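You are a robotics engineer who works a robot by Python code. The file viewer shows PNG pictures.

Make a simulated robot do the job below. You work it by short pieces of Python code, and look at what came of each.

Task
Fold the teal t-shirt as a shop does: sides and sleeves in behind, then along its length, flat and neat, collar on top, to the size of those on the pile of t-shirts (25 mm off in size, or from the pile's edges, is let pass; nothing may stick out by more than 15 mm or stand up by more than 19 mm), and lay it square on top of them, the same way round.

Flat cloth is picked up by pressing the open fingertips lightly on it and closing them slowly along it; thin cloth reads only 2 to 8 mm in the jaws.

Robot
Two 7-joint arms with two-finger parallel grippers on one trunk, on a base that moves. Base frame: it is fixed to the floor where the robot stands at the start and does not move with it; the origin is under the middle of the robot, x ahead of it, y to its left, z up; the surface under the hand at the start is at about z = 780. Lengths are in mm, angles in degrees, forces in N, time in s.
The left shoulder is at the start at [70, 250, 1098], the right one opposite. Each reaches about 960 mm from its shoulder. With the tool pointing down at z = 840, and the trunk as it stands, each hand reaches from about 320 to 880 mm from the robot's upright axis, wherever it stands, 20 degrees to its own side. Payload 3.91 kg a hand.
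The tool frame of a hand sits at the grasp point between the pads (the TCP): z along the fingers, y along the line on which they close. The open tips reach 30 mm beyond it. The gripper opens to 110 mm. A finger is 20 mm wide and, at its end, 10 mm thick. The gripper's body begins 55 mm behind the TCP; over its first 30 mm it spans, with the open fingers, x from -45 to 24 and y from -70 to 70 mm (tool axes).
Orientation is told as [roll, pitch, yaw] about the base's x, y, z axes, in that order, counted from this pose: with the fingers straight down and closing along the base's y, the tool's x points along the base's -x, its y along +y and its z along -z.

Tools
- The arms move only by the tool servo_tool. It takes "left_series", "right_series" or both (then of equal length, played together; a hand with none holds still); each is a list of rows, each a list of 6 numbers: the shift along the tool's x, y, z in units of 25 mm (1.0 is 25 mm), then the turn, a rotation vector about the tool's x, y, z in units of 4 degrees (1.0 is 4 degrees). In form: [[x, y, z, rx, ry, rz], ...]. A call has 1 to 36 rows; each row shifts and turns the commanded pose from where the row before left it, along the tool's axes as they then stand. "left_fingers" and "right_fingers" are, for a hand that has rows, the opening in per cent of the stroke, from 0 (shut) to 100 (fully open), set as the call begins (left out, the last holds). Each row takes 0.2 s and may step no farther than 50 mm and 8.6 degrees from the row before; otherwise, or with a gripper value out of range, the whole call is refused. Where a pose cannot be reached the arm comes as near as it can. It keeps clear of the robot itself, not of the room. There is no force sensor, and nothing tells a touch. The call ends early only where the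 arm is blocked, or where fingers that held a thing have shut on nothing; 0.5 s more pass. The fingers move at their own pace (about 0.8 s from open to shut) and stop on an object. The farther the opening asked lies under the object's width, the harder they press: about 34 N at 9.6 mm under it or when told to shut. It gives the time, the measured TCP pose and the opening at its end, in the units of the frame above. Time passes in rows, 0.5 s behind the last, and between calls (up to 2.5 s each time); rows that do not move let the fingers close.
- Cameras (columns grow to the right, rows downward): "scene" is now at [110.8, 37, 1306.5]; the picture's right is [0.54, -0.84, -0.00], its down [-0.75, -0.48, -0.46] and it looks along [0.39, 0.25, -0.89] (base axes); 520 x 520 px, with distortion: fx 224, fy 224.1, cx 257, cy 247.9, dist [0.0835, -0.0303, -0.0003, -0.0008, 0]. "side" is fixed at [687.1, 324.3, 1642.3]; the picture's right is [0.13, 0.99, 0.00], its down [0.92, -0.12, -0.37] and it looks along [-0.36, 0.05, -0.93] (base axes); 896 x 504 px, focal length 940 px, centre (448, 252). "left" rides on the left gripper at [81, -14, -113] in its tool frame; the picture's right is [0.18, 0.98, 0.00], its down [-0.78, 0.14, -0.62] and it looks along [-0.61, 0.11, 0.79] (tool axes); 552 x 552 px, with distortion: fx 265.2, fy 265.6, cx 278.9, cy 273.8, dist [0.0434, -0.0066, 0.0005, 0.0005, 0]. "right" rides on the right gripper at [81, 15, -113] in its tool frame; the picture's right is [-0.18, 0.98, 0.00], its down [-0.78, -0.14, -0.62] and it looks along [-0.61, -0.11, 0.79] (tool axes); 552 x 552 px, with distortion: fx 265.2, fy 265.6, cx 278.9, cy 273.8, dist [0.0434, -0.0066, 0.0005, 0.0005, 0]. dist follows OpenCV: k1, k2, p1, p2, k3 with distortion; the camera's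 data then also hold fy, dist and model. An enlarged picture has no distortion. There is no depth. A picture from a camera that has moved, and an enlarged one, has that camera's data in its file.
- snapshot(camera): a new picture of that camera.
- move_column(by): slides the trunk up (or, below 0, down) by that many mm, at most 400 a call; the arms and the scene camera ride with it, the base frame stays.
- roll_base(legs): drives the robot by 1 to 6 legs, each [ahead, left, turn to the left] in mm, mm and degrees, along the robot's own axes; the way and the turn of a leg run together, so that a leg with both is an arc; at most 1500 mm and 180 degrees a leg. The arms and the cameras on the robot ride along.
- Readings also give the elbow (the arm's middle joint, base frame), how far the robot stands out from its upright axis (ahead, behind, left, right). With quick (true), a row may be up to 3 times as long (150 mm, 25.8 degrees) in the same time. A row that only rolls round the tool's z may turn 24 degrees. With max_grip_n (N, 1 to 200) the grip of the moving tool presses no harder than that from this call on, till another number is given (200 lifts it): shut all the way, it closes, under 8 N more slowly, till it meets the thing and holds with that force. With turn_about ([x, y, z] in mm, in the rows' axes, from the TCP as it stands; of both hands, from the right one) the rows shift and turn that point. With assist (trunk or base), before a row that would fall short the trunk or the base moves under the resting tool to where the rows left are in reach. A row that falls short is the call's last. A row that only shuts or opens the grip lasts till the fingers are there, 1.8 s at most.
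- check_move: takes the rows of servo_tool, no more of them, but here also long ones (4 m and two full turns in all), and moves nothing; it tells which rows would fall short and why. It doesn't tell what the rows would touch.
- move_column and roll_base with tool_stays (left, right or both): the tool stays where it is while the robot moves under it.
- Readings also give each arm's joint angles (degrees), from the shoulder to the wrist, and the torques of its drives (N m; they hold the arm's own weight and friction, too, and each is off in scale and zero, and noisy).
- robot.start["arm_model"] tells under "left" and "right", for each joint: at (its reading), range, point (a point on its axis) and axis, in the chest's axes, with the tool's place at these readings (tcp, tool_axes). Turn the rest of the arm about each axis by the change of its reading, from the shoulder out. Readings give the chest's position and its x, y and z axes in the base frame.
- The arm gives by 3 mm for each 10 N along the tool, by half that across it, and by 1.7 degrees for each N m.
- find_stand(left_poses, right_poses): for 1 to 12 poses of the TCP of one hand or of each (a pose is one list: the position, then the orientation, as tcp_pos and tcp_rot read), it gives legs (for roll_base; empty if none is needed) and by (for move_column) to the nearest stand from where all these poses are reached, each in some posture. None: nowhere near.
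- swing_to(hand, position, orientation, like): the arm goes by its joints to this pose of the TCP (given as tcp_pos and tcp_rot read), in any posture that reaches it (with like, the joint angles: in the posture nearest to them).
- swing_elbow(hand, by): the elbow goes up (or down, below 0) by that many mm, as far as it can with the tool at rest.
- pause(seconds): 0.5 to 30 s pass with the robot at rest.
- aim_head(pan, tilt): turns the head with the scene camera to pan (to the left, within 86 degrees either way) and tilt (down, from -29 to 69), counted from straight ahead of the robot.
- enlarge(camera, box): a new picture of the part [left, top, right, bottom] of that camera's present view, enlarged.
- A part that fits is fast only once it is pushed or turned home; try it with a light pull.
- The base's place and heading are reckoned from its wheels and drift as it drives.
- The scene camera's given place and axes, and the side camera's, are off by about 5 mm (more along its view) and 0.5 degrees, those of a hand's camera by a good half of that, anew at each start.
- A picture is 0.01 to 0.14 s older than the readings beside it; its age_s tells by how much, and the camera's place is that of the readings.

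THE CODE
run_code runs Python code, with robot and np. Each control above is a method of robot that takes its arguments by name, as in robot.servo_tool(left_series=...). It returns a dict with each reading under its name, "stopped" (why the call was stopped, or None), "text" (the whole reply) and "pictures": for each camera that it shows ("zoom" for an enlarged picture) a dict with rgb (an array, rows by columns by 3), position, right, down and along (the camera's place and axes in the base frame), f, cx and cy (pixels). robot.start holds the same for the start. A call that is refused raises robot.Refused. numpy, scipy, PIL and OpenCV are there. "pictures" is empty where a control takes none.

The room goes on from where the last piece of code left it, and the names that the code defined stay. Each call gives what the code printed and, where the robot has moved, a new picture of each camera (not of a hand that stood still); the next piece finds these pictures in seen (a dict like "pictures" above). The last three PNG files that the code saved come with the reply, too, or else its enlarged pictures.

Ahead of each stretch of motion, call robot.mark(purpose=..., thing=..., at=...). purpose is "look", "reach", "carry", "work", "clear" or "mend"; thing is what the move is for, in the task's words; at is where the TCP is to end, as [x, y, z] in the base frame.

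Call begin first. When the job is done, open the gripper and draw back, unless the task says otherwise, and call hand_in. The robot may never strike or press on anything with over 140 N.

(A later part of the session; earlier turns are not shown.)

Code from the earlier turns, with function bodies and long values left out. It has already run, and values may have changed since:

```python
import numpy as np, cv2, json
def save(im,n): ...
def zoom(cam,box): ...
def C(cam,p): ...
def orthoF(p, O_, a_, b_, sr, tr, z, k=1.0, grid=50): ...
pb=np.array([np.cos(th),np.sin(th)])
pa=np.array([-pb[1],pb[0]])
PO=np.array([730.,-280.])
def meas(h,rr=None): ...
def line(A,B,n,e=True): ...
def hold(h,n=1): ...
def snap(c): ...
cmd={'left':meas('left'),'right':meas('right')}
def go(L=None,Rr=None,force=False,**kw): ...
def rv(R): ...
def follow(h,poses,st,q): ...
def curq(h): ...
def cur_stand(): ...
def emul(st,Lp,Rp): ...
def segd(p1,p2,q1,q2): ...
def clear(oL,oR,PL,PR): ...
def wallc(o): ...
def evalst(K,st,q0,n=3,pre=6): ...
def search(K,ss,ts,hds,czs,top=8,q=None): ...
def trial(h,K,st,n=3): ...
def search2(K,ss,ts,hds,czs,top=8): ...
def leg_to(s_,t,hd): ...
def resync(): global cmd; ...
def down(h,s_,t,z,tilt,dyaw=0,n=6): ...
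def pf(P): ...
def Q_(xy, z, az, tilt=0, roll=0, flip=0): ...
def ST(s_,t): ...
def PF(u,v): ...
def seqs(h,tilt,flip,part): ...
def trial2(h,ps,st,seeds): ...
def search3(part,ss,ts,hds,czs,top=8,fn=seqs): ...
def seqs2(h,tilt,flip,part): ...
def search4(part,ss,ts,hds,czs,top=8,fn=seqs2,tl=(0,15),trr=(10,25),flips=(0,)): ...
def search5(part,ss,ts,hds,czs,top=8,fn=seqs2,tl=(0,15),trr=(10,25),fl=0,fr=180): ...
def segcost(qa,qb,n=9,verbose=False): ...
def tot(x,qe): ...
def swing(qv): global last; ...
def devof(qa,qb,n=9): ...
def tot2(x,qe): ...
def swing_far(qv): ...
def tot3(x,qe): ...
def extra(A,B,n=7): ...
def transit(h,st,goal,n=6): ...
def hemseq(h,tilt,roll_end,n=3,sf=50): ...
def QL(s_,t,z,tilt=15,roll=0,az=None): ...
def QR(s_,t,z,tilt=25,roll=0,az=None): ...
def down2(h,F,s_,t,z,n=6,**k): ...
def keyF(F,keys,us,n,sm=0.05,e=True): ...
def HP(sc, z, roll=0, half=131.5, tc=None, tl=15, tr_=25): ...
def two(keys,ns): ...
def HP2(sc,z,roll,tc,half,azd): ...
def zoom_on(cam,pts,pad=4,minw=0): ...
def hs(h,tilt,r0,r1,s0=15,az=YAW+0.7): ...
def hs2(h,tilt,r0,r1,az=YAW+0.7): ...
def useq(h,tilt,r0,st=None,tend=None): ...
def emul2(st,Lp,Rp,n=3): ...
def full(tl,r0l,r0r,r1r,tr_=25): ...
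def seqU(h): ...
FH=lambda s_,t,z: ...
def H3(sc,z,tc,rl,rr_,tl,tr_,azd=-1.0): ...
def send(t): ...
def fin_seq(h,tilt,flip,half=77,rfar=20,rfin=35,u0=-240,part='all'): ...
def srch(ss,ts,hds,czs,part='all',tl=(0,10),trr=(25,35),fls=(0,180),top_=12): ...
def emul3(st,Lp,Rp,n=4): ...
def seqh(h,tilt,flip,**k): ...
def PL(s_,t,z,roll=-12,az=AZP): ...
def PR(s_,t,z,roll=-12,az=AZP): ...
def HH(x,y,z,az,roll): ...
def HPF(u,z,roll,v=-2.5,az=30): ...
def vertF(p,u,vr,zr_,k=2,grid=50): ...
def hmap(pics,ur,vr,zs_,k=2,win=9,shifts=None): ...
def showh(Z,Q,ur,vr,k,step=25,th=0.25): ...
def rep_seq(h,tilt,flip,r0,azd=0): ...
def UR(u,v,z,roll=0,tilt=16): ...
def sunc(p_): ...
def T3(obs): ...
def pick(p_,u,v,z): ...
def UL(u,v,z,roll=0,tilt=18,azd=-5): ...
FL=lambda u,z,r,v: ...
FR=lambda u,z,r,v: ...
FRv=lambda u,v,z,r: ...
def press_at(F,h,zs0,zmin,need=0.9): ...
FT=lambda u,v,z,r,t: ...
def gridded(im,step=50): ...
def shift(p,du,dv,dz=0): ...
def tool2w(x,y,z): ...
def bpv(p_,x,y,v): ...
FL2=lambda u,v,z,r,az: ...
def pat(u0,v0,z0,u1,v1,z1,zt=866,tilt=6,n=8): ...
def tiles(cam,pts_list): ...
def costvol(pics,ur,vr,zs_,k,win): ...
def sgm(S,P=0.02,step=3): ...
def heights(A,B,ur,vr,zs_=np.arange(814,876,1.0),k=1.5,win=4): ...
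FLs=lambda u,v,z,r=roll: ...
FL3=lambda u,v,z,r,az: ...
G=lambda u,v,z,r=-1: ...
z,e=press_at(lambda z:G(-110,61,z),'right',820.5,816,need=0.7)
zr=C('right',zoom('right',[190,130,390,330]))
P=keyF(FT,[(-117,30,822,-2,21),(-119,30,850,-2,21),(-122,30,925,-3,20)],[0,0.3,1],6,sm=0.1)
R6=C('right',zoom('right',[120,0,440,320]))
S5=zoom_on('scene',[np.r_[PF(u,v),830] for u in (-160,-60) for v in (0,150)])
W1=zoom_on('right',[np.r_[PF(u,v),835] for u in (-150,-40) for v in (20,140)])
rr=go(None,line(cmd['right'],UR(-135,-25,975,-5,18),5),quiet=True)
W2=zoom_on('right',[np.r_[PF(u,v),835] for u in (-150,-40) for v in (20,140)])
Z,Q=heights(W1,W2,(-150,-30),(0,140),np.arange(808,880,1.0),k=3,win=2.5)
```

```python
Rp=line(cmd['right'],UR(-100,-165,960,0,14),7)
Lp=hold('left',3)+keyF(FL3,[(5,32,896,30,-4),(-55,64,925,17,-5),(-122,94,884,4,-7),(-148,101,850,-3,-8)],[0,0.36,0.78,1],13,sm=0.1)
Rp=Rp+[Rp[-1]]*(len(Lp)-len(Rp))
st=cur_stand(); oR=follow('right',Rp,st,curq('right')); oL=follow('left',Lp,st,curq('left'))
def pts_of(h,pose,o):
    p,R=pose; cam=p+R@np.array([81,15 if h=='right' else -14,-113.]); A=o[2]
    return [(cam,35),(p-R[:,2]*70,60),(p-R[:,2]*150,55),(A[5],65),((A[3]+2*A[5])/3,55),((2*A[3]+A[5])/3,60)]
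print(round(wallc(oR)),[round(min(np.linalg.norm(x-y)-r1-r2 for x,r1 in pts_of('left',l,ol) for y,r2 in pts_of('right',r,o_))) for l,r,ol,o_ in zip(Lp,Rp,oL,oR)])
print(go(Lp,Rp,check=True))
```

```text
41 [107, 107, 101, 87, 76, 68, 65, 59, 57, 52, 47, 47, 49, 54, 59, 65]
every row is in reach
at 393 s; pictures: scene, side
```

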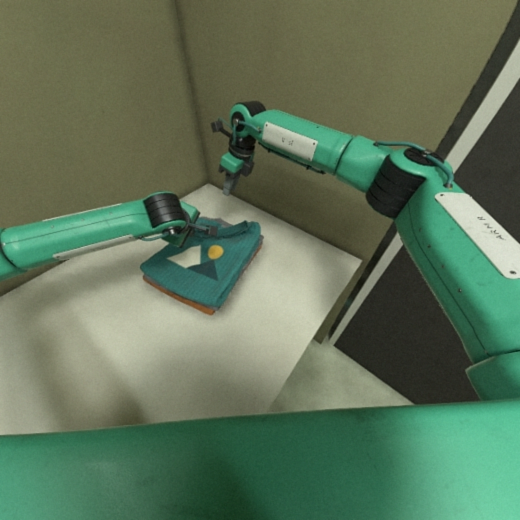

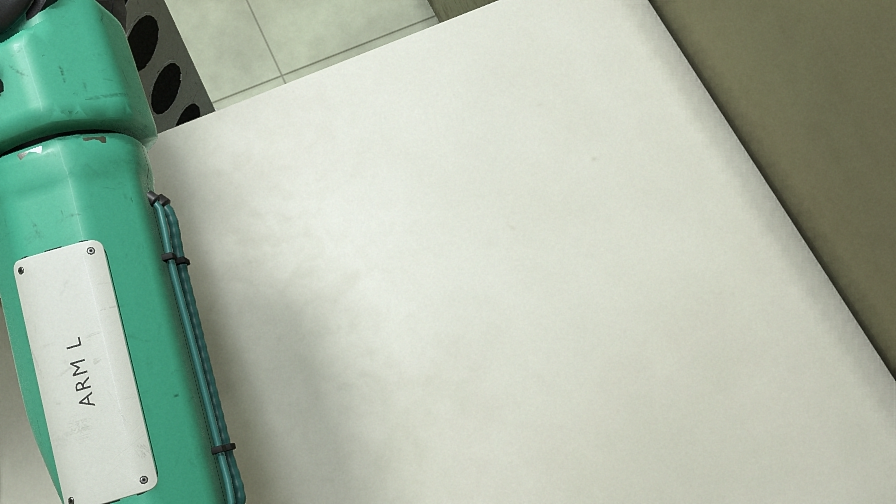

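```python
robot.mark(purpose='work',thing='teal t-shirt (far shoulder laid back in place)',at=[float(x) for x in FL3(-159,101,829,-5,-9)[0]])
rr=go(Lp,Rp)
S5=zoom_on('scene',[np.r_[PF(u,v),840] for u in (-200,20) for v in (-150,160)]); save(S5['rgb'],'a.png')
z2b=zoom_on('scene',[np.r_[PF(u,v),830] for u in (-220,210) for v in (-170,170)])
save(orthoF(z2b,PO,pa,pb,(-230,220),(-190,190),838,2.2,20),'b.png')
```

```text
t 396.8 stopped None chest [116.2, -70.2, 1157.6] base [112.5, -67.3, -30.4]
left tcp [ 892.2 -358.7  881.7] [3.1, -18.8, 20.8] w 1.4 edge s,t,z [-347.6  157.5] 850.1 err [0.4 0.6 0.1]
    q [82.2, 5.9, -88.6, 38.7, -114.5, 85.6, -93.7] tq [28.43, 1.84, 5.75, -0.89, -0.28, -0.15, -0.1] elb [651.1, -68.0, 1103.9]
right tcp [ 638.6 -448.2  992.4] [0.0, 14.1, -150.3] w 27.9 edge s,t,z [-360.4 -113.7] 960.9 err [-0.6 -0.3  0.9]
    q [92.3, 28.4, -90.0, 91.1, -88.9, 76.9, 2.7] tq [30.38, 1.05, 5.44, -1.88, -0.13, -0.03, -0.12] elb [270.0, -650.1, 1173.0]
at 397 s; pictures: scene, right, left, side, a.png, b.png
```

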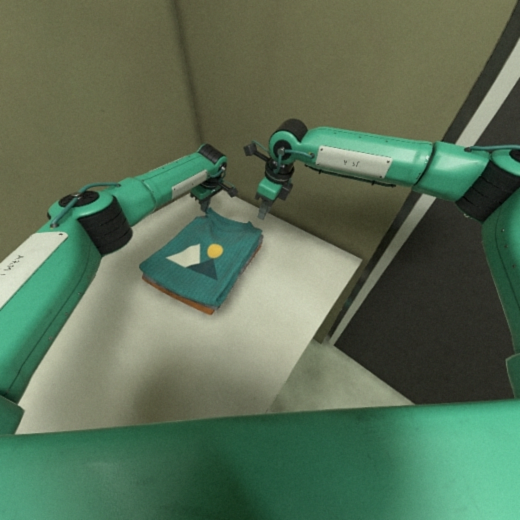

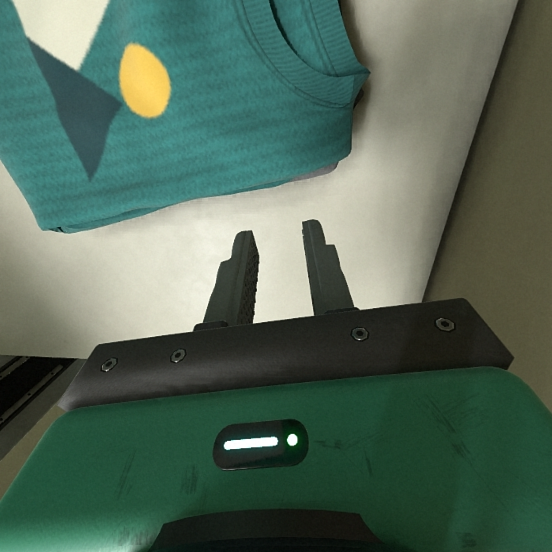

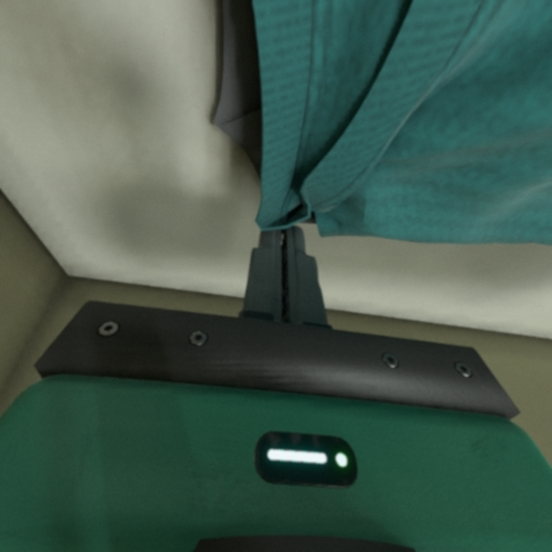

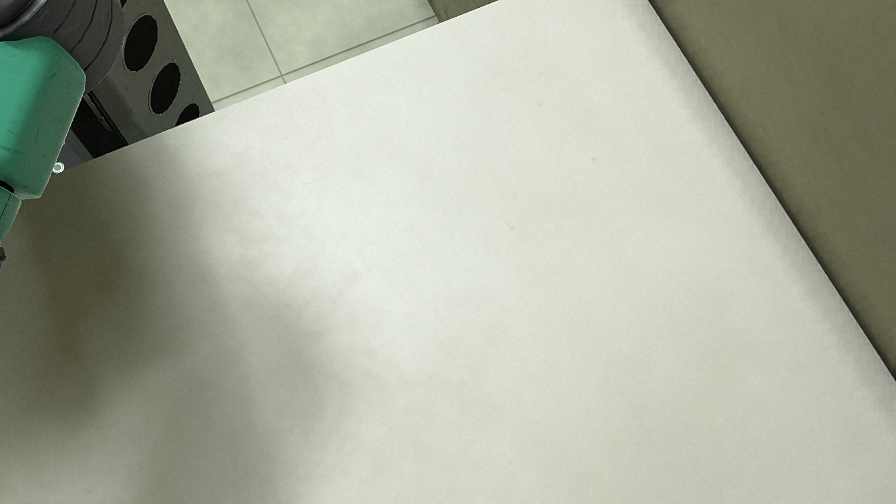

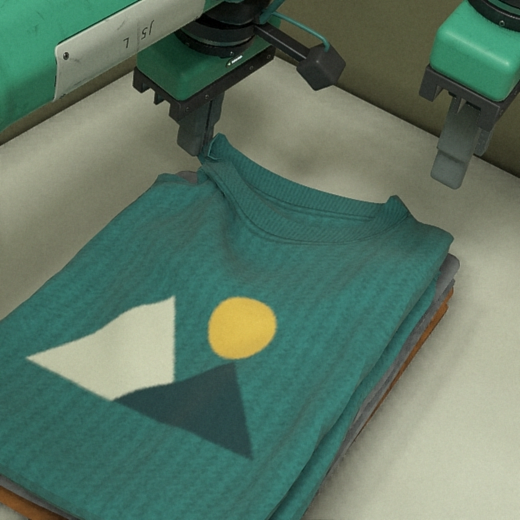

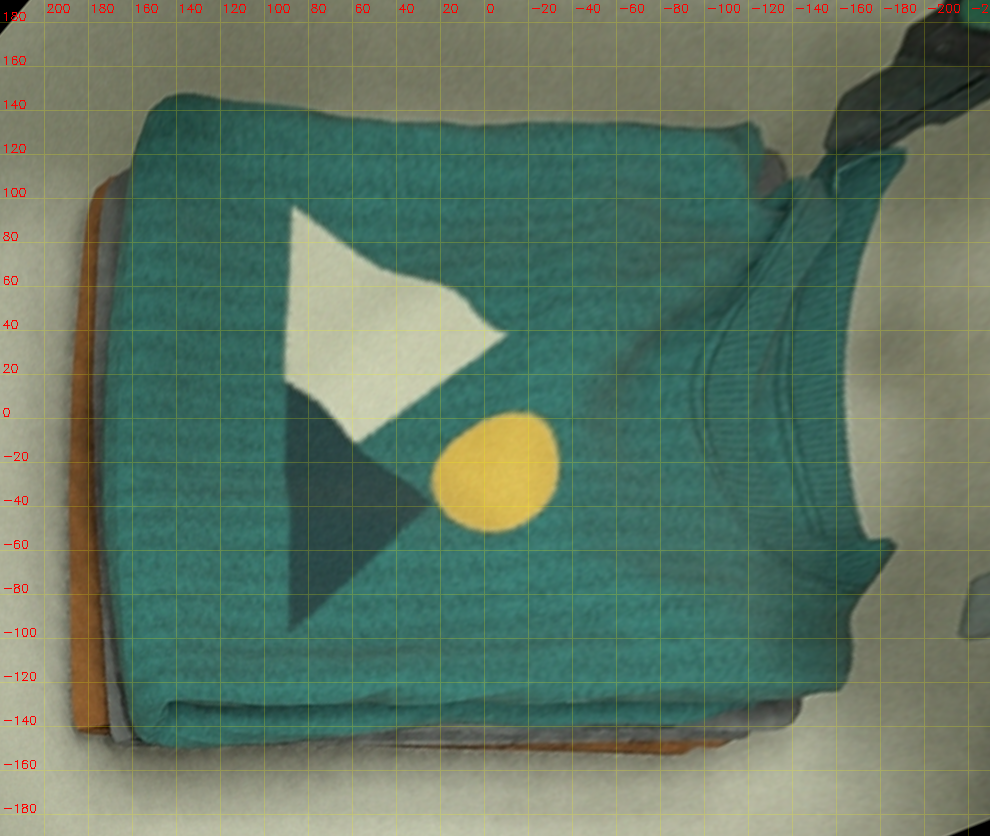

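```python
zl=C('left',zoom('left',[220,90,460,330])); S4=zoom_on('scene',[np.r_[PF(u,v),845] for u in (-190,-60) for v in (40,150)])
save(np.hstack([np.clip((zl['rgb']/255.)**0.8*255,0,255).astype(np.uint8),cv2.resize(S4['rgb'],(552,552))]),'a.png')
S6=zoom_on('scene',[np.r_[PF(u,v),845] for u in (-40,170) for v in (-40,150)]); R7=C('right',zoom('right',[0,0,240,240]))
save(np.hstack([R7['rgb'],cv2.resize(S6['rgb'],(552,552))]),'b.png')
save(orthoF(C('left',snap('left')),PO,pa,pb,(-210,40),(0,170),838,3.6,20),'c.png')
```

```text
at 397 s; pictures: a.png, b.png, c.png
```

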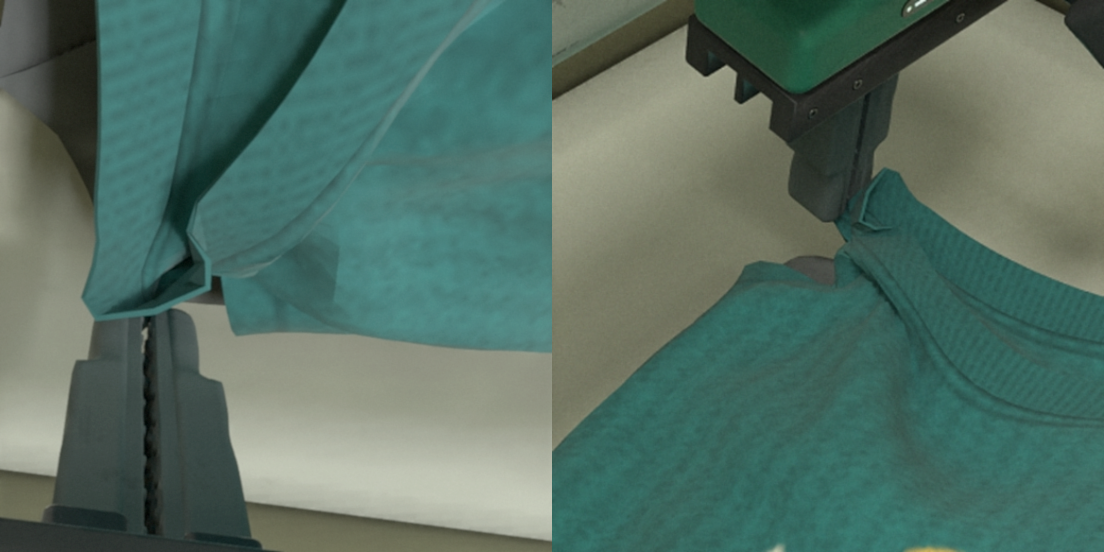

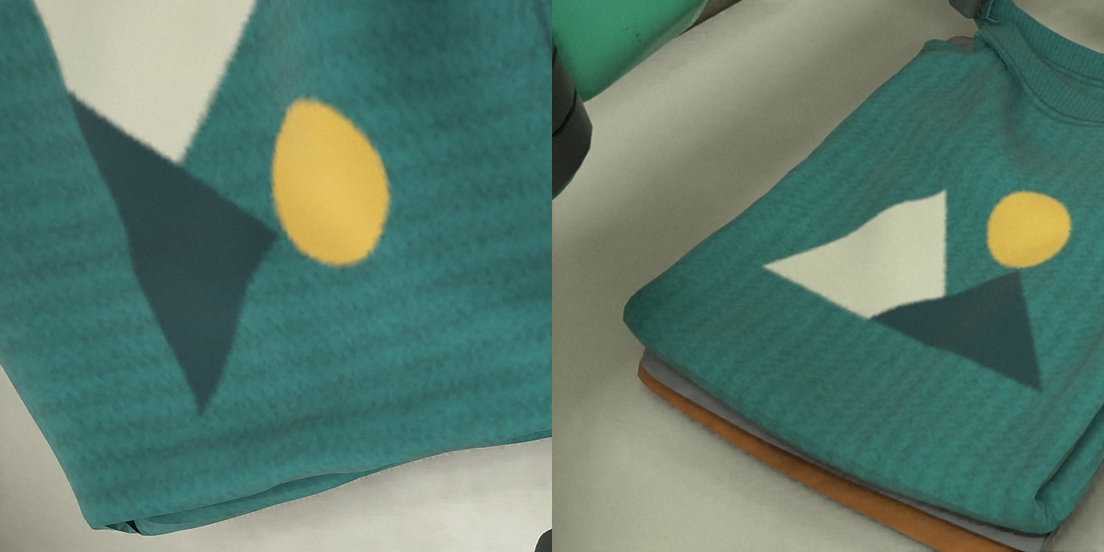

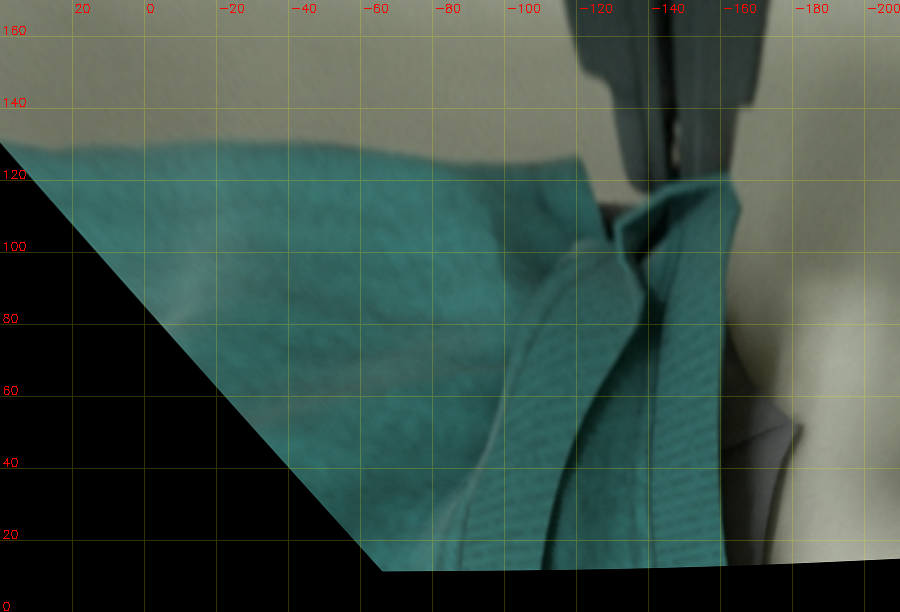

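```python
Lp=keyF(FL3,[(-148,101,850,-3,-8),(-122,92,886,4,-7),(-52,54,920,17,-5),(26,12,876,30,-4)],[0,0.2,0.58,1],13,sm=0.1)
robot.mark(purpose='mend',thing='teal t-shirt (far shoulder, taken anew at its corner)',at=[float(x) for x in Lp[-1][0]])
rr=go(Lp,None)
S5=zoom_on('scene',[np.r_[PF(u,v),840] for u in (-200,90) for v in (-150,160)]); save(S5['rgb'],'a.png')
R7=C('right',snap('right')); save(R7['rgb'],'b.png')
```

```text
t 400.6 stopped None chest [115.7, -69.4, 1158.1] base [112.5, -67.3, -30.4]
left tcp [ 720.4 -237.2  903.5] [-31.5, -16.3, 35.6] w 1.4 edge s,t,z [-198.1   31.7] 876.1 err [0.2 0.2 0.1]
    q [74.4, 42.5, -86.5, 115.0, -137.7, 78.9, -42.5] tq [19.19, 4.63, 8.38, 0.6, -0.64, -0.31, -0.1] elb [683.2, 184.1, 1076.1]
right tcp [ 639.1 -447.7  992.4] [0.0, 14.1, -150.3] w 27.9 edge s,t,z [-360.1 -113. ] 960.9 err [-0.1  0.2  0.9]
    q [92.2, 28.3, -89.9, 90.9, -88.9, 76.9, 2.6] tq [30.68, 0.9, 5.34, -1.83, -0.1, 0.01, -0.11] elb [270.9, -648.9, 1172.0]
at 401 s; pictures: scene, left, side, a.png, b.png
```

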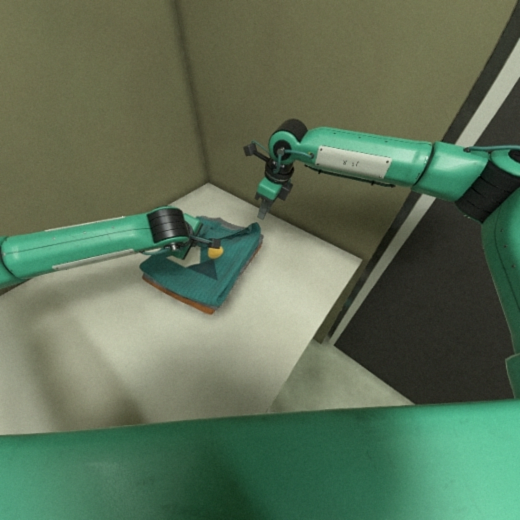

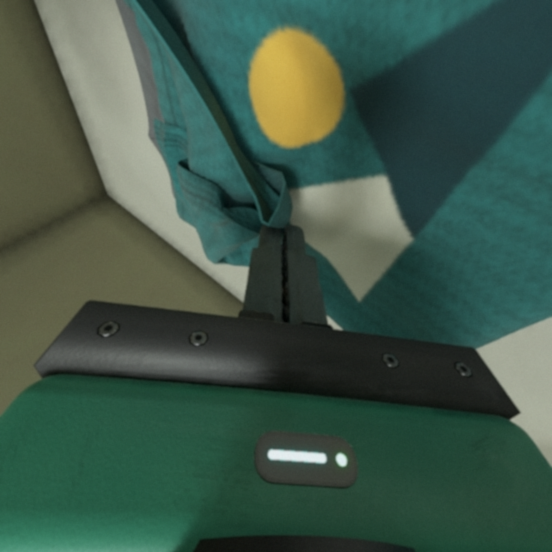

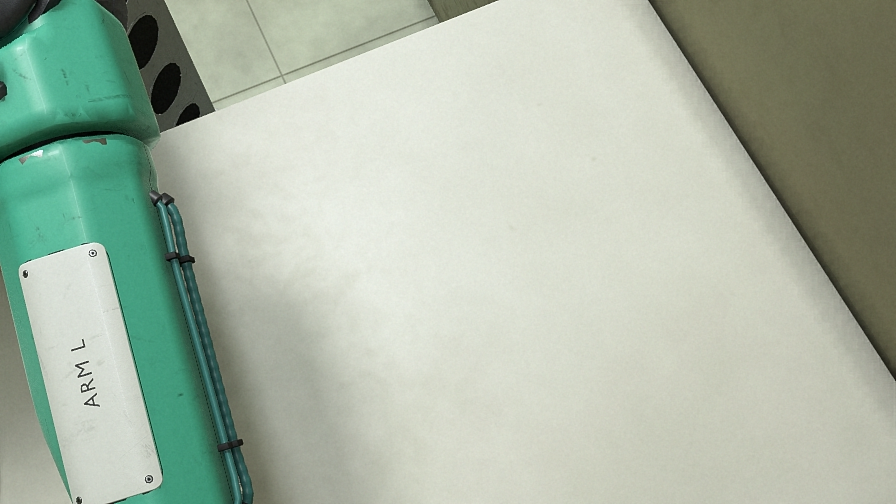

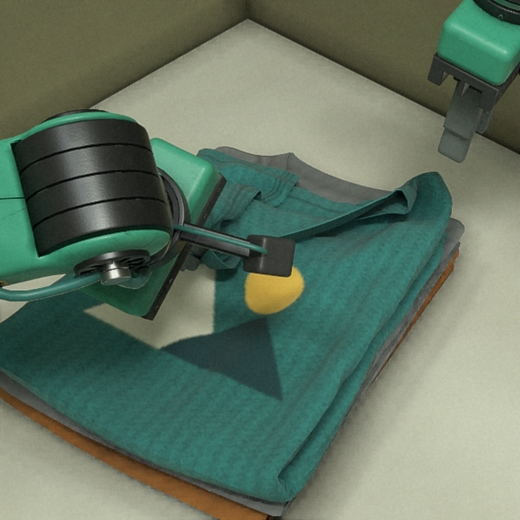

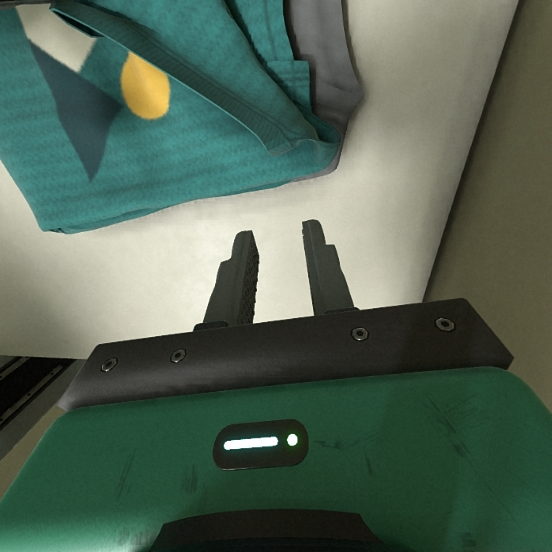

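```python
go(line(cmd['left'],FL3(34,9,857,32,-4),3),None,quiet=True)
Lp=hold('left',2)+keyF(FL3,[(34,9,857,32,-4),(48,12,885,30,-4),(60,75,965,18,-4)],[0,0.25,1],8,sm=0.1)
rr=go(Lp,None,lf=24)
L6=C('left',zoom('left',[90,0,420,330])); S5=zoom_on('scene',[np.r_[PF(u,v),850] for u in (-120,90) for v in (-40,150)])
save(np.hstack([L6['rgb'],cv2.resize(S5['rgb'],(552,552))]),'a.png')
save(np.hstack([orthoF(L6,PO,pa,pb,(-150,110),(-60,160),855,3,20),orthoF(S5,PO,pa,pb,(-150,110),(-60,160),855,3,20)]),'b.png')
```

```text
t 404.7 stopped None chest [115.8, -69.1, 1158.0] base [112.5, -67.3, -30.4]
left tcp [ 761.  -180.9  995.5] [-19.3, -17.9, 32.1] w 26.5 edge s,t,z [-150.4   86.2] 965.5 err [0.6 1.  0.4]
    q [84.5, 47.5, -81.5, 112.0, -117.5, 89.6, -57.7] tq [18.57, 3.43, 8.69, -0.69, -0.64, -0.28, -0.02] elb [684.9, 213.9, 1134.1]
right tcp [ 639.2 -447.4  992.5] [0.0, 14.0, -150.3] w 27.9 edge s,t,z [-359.9 -112.9] 961.0 err [-0.   0.5  1. ]
    q [92.2, 28.3, -89.9, 90.9, -88.9, 76.9, 2.6] tq [30.62, 1.1, 5.42, -1.68, -0.08, 0.0, -0.09] elb [270.9, -648.9, 1172.0]
at 405 s; pictures: scene, left, side, a.png, b.png
```

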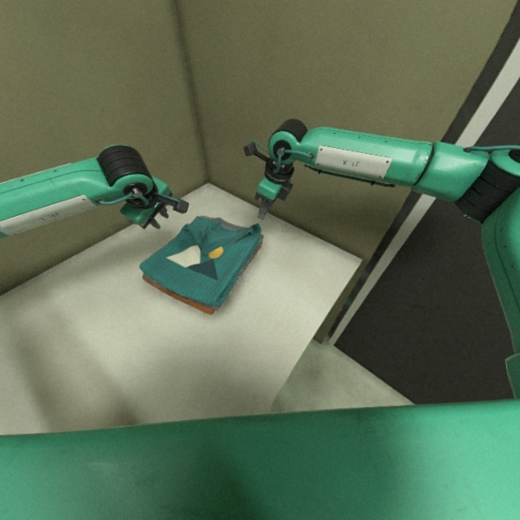

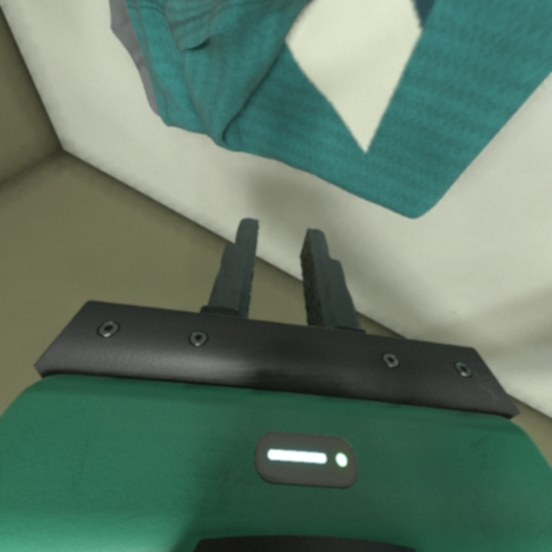

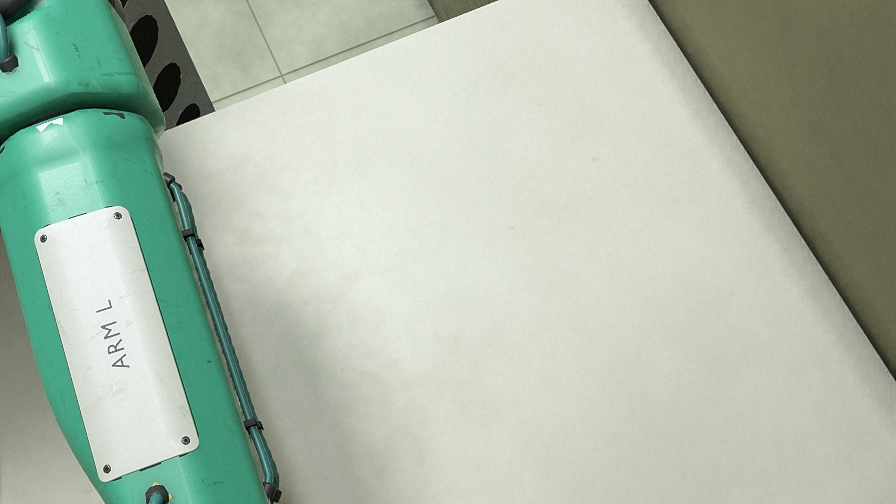

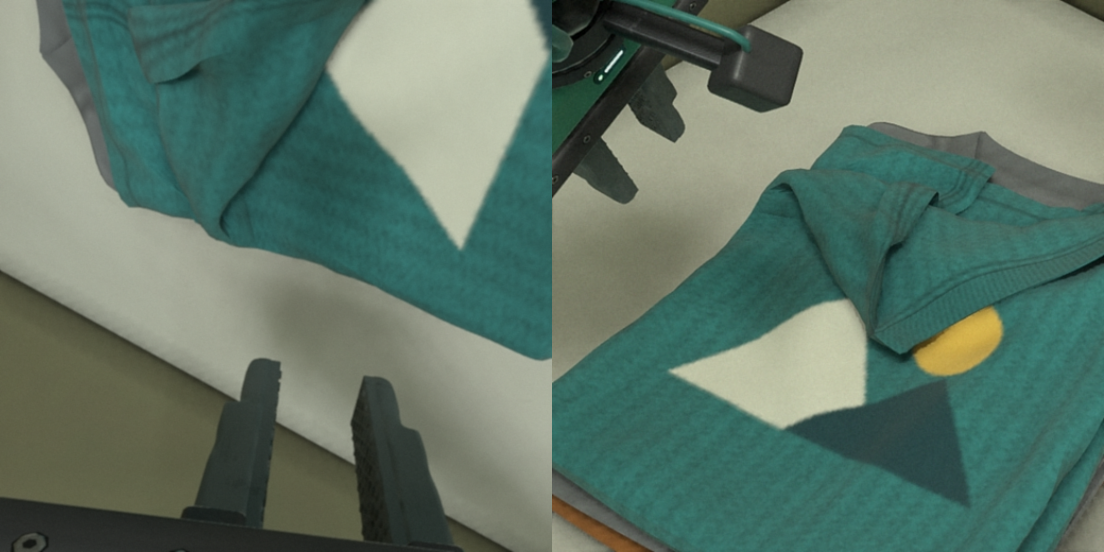

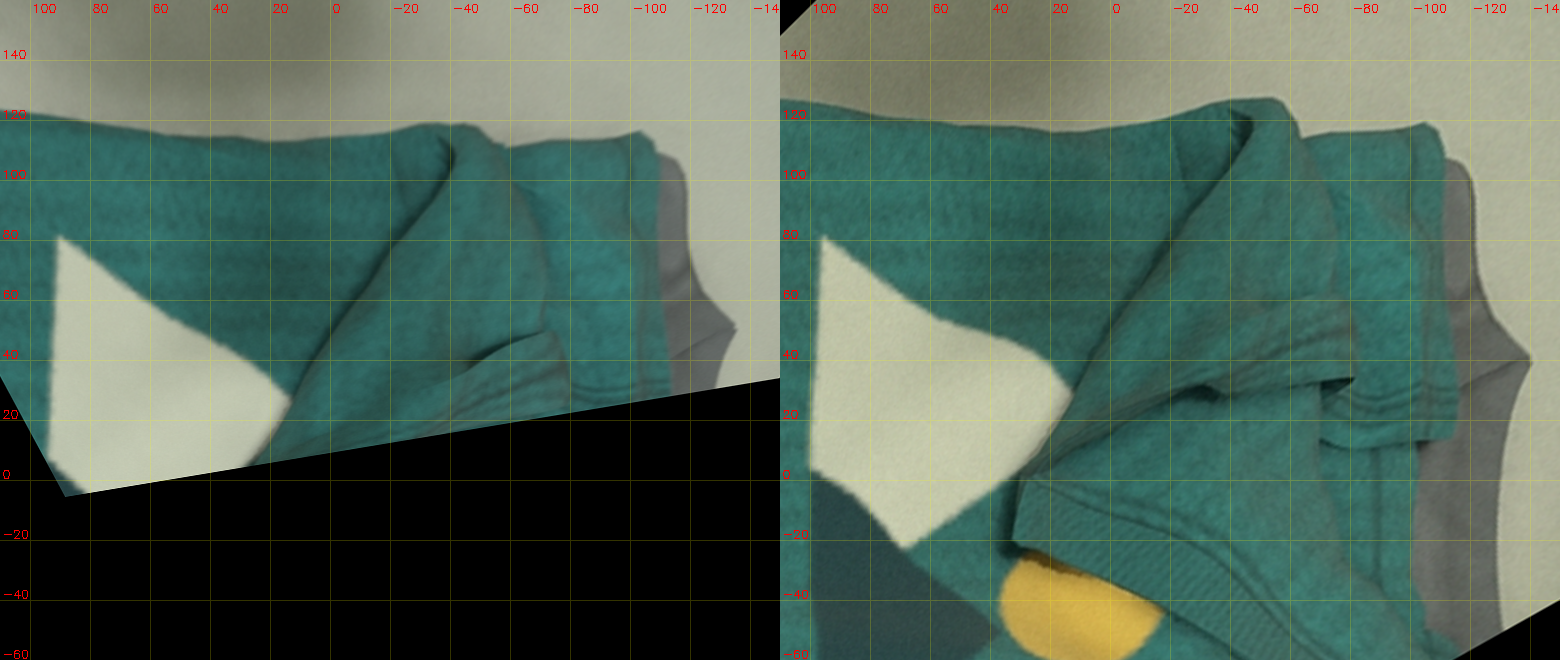

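```python
Lp=line(cmd['left'],UL(-4,24,912,2,12,26),9)
st=cur_stand(); oL=follow('left',Lp,st,curq('left')); oR=follow('right',[cmd['right']],st,curq('right'))
print([round(min(np.linalg.norm(x-y)-r1-r2 for x,r1 in pts_of('left',l,ol) for y,r2 in pts_of('right',cmd['right'],oR[0]))) for l,ol in zip(Lp,oL)])
print(go(Lp,None,check=True))
```

```text
[132, 118, 101, 84, 68, 54, 44, 37, 33]
every row is in reach
at 405 s; pictures: scene, side
```

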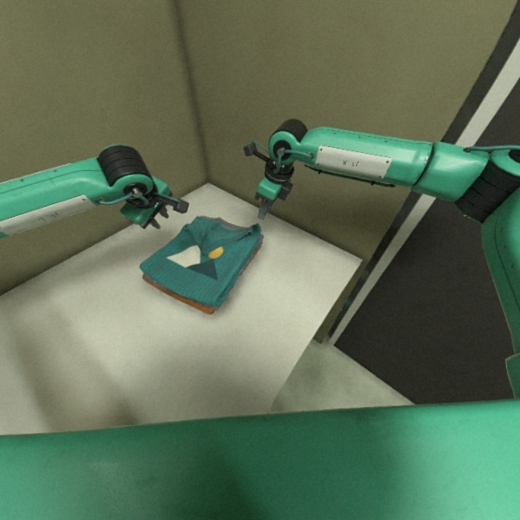

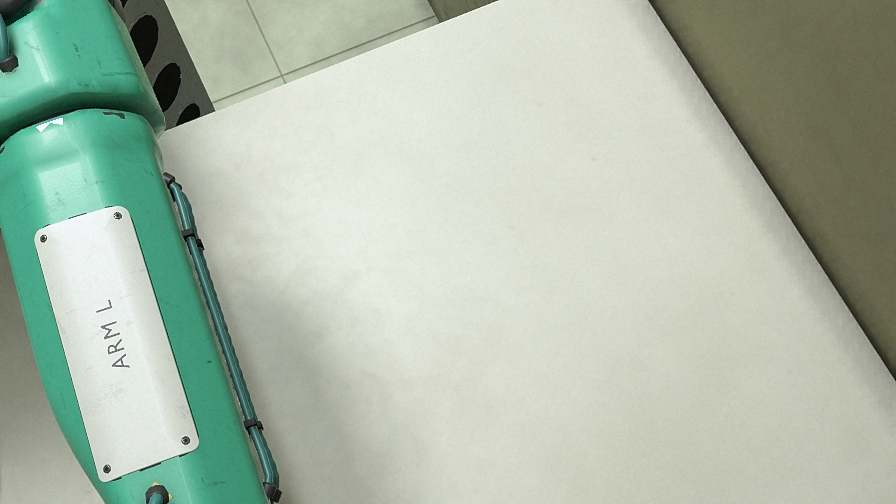

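```python
for tgt in [(-40,-230,960,4,14),(0,-240,960,8,14),(40,-240,960,10,14),(-60,-220,930,4,10),(60,-230,1000,12,16)]:
    Rp=line(cmd['right'],UR(*tgt),9); oR=follow('right',Rp,st,curq('right'))
    print(tgt,round(wallc(oR)),round(wallc(oR[-1:])),min([round(min(np.linalg.norm(x-y)-r1-r2 for x,r1 in pts_of('left',l,ol) for y,r2 in pts_of('right',r,o_))) for l,r,ol,o_ in zip(Lp,Rp,oL,oR)]))
```

```text
(-40, -230, 960, 4, 14) 28 28 62
(0, -240, 960, 8, 14) 29 29 58
(40, -240, 960, 10, 14) 33 34 50
(-60, -220, 930, 4, 10) 32 32 36
(60, -230, 1000, 12, 16) 36 40 54
at 405 s; pictures: none, as the robot has not moved
```

```python
Rp=keyF(FT,[(-100,-165,960,0,14),(-10,-215,965,6,15),(110,-240,975,14,16)],[0,0.45,1],11,sm=0.2)
Lp=hold('left',3)+line(cmd['left'],UL(-4,24,912,2,12,26),8)
oR=follow('right',Rp,st,curq('right')); oL=follow('left',Lp,st,curq('left'))
cl=[round(min(np.linalg.norm(x-y)-r1-r2 for x,r1 in pts_of('left',l,ol) for y,r2 in pts_of('right',r,o_))) for l,r,ol,o_ in zip(Lp,Rp,oL,oR)]
print([round(wallc([x])) for x in oR],cl)
assert min(cl)>25 and wallc(oR)>30
robot.mark(purpose='reach',thing='teal t-shirt (far shoulder seam)',at=[float(x) for x in UL(-8,22,840,0,12,26)[0]])
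rr=go(Lp,Rp,lf=24)
L7=C('left',zoom('left',[150,20,420,290])); S5=zoom_on('scene',[np.r_[PF(u,v),860] for u in (-70,50) for v in (-20,80)])
save(gridded(L7['rgb']),'a.png'); save(gridded(S5['rgb']),'b.png'); save(gridded(L6['rgb']),'c.png')
```

```text
[40, 37, 35, 34, 33, 34, 36, 39, 42, 46, 49] [137, 130, 117, 95, 75, 66, 75, 80, 96, 115, 133]
t 407.3 stopped None chest [115.3, -69.5, 1163.1] base [112.5, -67.3, -30.4]
left tcp [ 753.9 -267.5  943.5] [-1.8, -12.1, 56.5] w 26.5 edge s,t,z [-224.2   50. ] 912.1 err [0.  0.4 0.1]
    q [81.3, 27.1, -81.8, 86.0, -106.8, 102.3, -36.5] tq [23.94, 4.15, 8.69, 0.15, -0.1, -0.06, -0.05] elb [693.0, 74.0, 1111.0]
right tcp [ 464.4 -297.4 1006.1] [14.9, 15.5, -146.3] w 27.9 edge s,t,z [-172.4 -232.9] 975.5 err [-0.1  0.   0.4]
    q [97.5, 25.4, -92.9, 132.3, -106.4, 85.1, 46.4] tq [23.83, 1.06, 3.9, -2.92, -0.3, 0.34, -0.16] elb [286.0, -636.0, 1211.0]
at 407 s; pictures: scene, right, left, side, a.png, b.png, c.png
```

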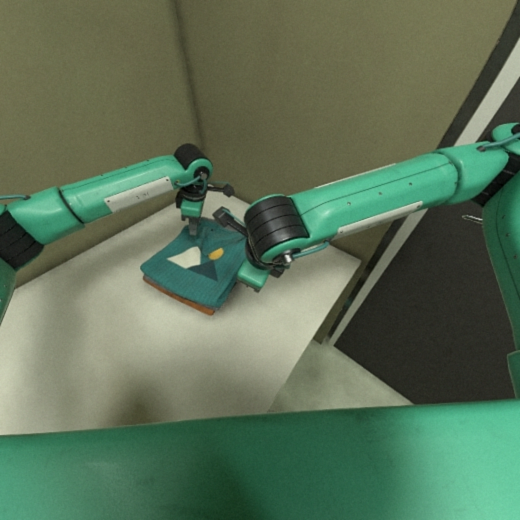

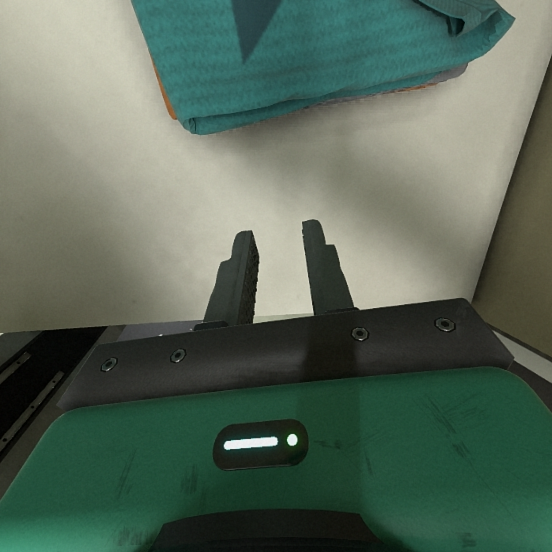

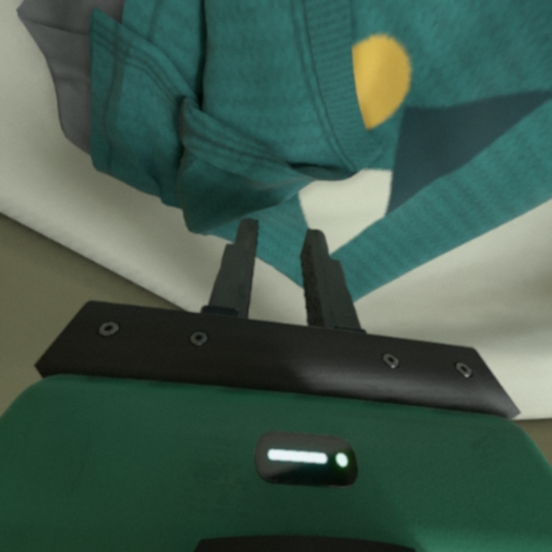

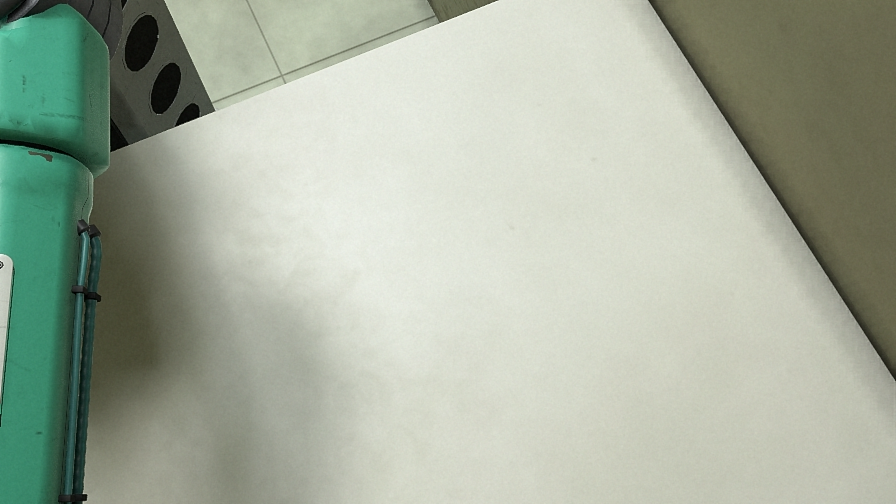

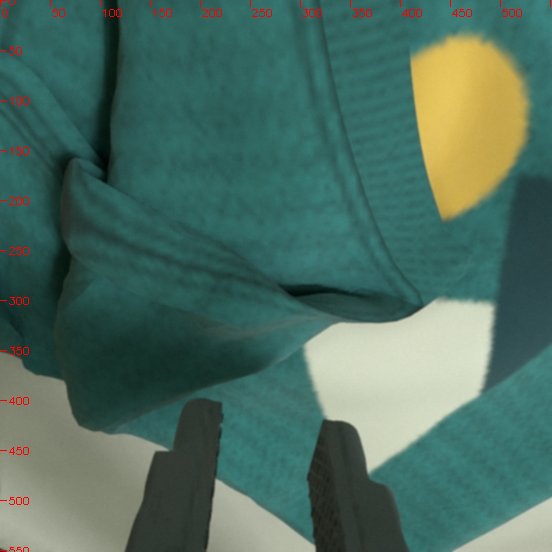

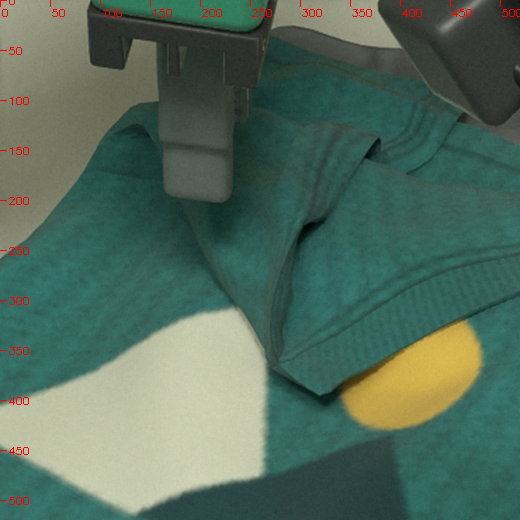

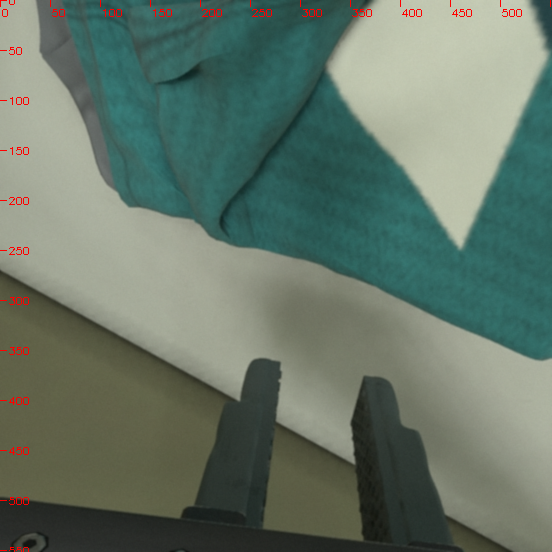

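```python
S5c=shift(S5,0,-8)
for nm,l,s in [('B',(420,303),(274,366)),('notch',(280,288),(308,222)),('crease',(75,160),(376,138)),('crease low',(107,178),(368,160)),('sun edge',(442,219),(342,390)),('white corner',(496,302),(265,474))]:
    print(nm,T3([(L7,*l),(S5c,*s)]))
L7z=C('left',zoom('left',[250,120,370,240])); S5z=zoom_on('scene',[np.r_[PF(u,v),860] for u in (-45,40) for v in (-5,50)])
save(np.hstack([np.clip((L7z['rgb']/255.)**0.75*255,0,255).astype(np.uint8),cv2.resize(np.clip((S5z['rgb']/255.)**0.75*255,0,255).astype(np.uint8),(552,552))]),'a.png')
save(np.hstack([orthoF(L7,PO,pa,pb,(-90,60),(-40,100),862,5,10),orthoF(S5c,PO,pa,pb,(-90,60),(-40,100),862,5,10)]),'b.png')
```

```text
B (array([ 31. ,  -7.9, 857.9]), array([0.9, 0.9]))
notch (array([-15.3,   7.8, 878.2]), array([1.5, 1.5]))
crease (array([-80.3,  26. , 855.3]), array([0.2, 0.2]))
crease low (array([-71.1,  24.8, 852.8]), array([0.7, 0.7]))
sun edge (array([ 21.3, -27.1, 845.1]), array([0., 0.]))
white corner (array([ 60.4, -20.8, 840.7]), array([1.6, 1.6]))
at 407 s; pictures: a.png, b.png
```

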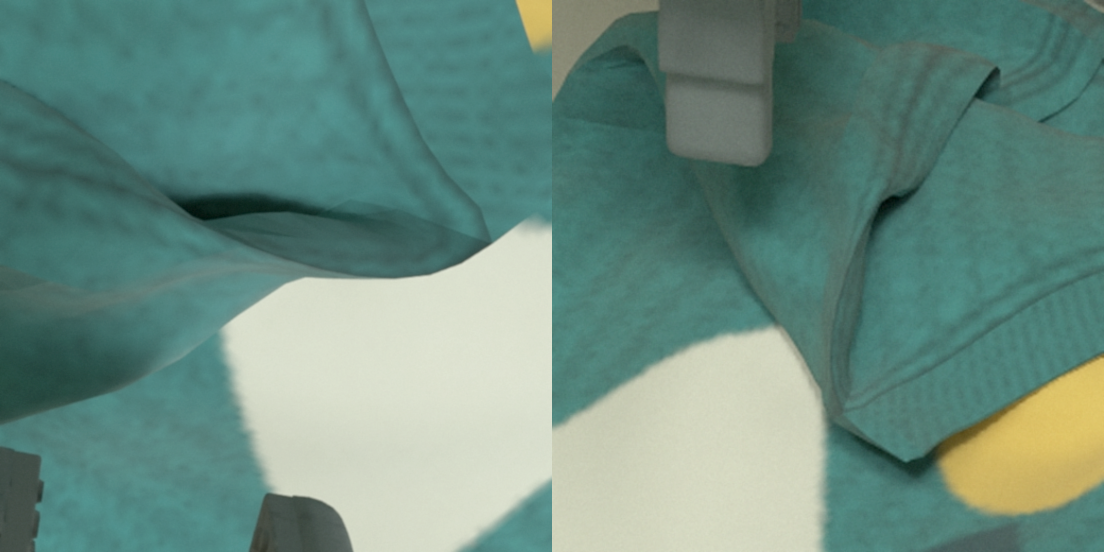

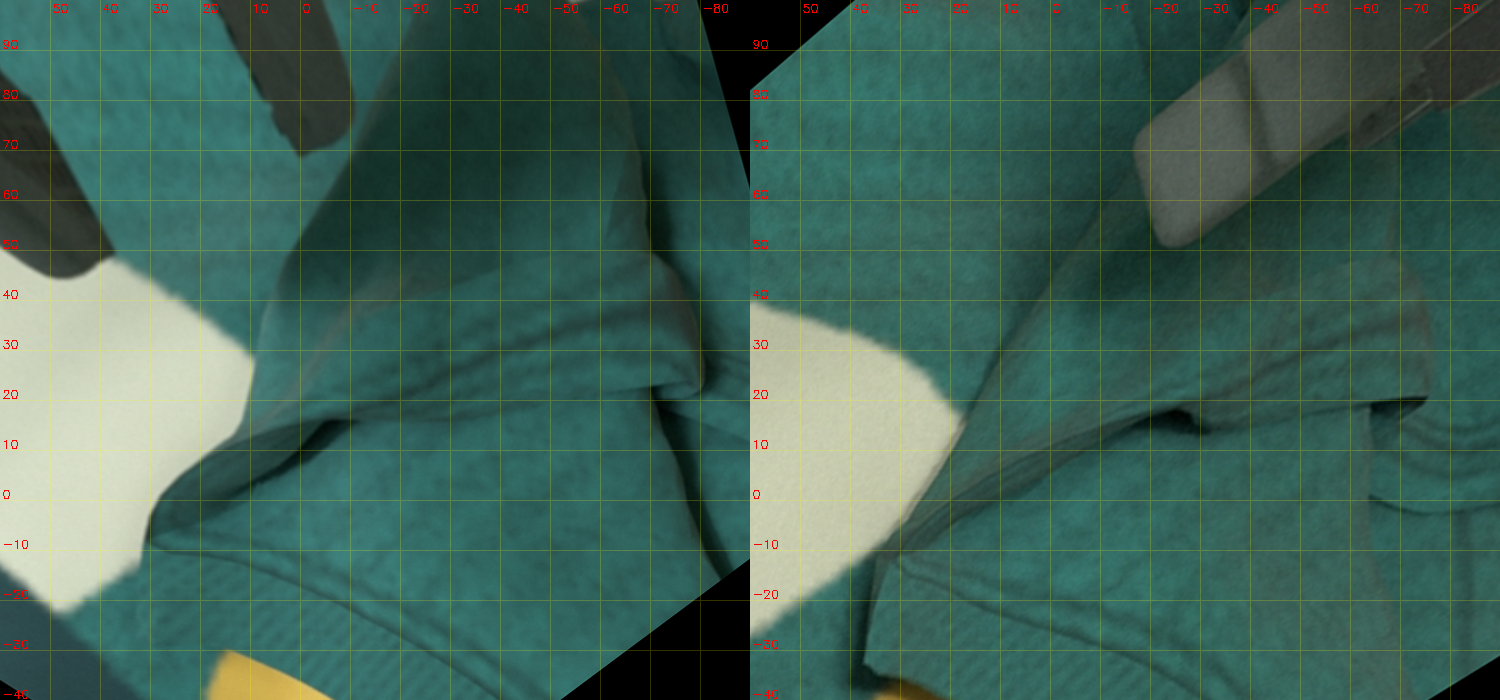

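```python
H=lambda u,v,z: UL(u,v,z,0,18,28)
P=line(cmd['left'],H(-13,20,876),3)+line(H(-13,20,876),H(-13,20,843),5)
rr=go(P,None,lf=22,quiet=True); print(meas('left',rr)[0]-cmd['left'][0])
z,e=press_at(lambda z:H(-13,20,z),'left',843,833,need=0.7); print(z,e)
zl=C('left',zoom('left',[180,120,400,340])); S4=zoom_on('scene',[np.r_[PF(u,v),850] for u in (-70,50) for v in (-20,80)])
save(np.hstack([np.clip((zl['rgb']/255.)**0.75*255,0,255).astype(np.uint8),cv2.resize(np.clip((S4['rgb']/255.)**0.75*255,0,255).astype(np.uint8),(552,552))]),'a.png')
```

```text
[ 0.6 -0.1  0.8]
843 0.7781345673959095
at 409 s; pictures: scene, left, side, a.png
```

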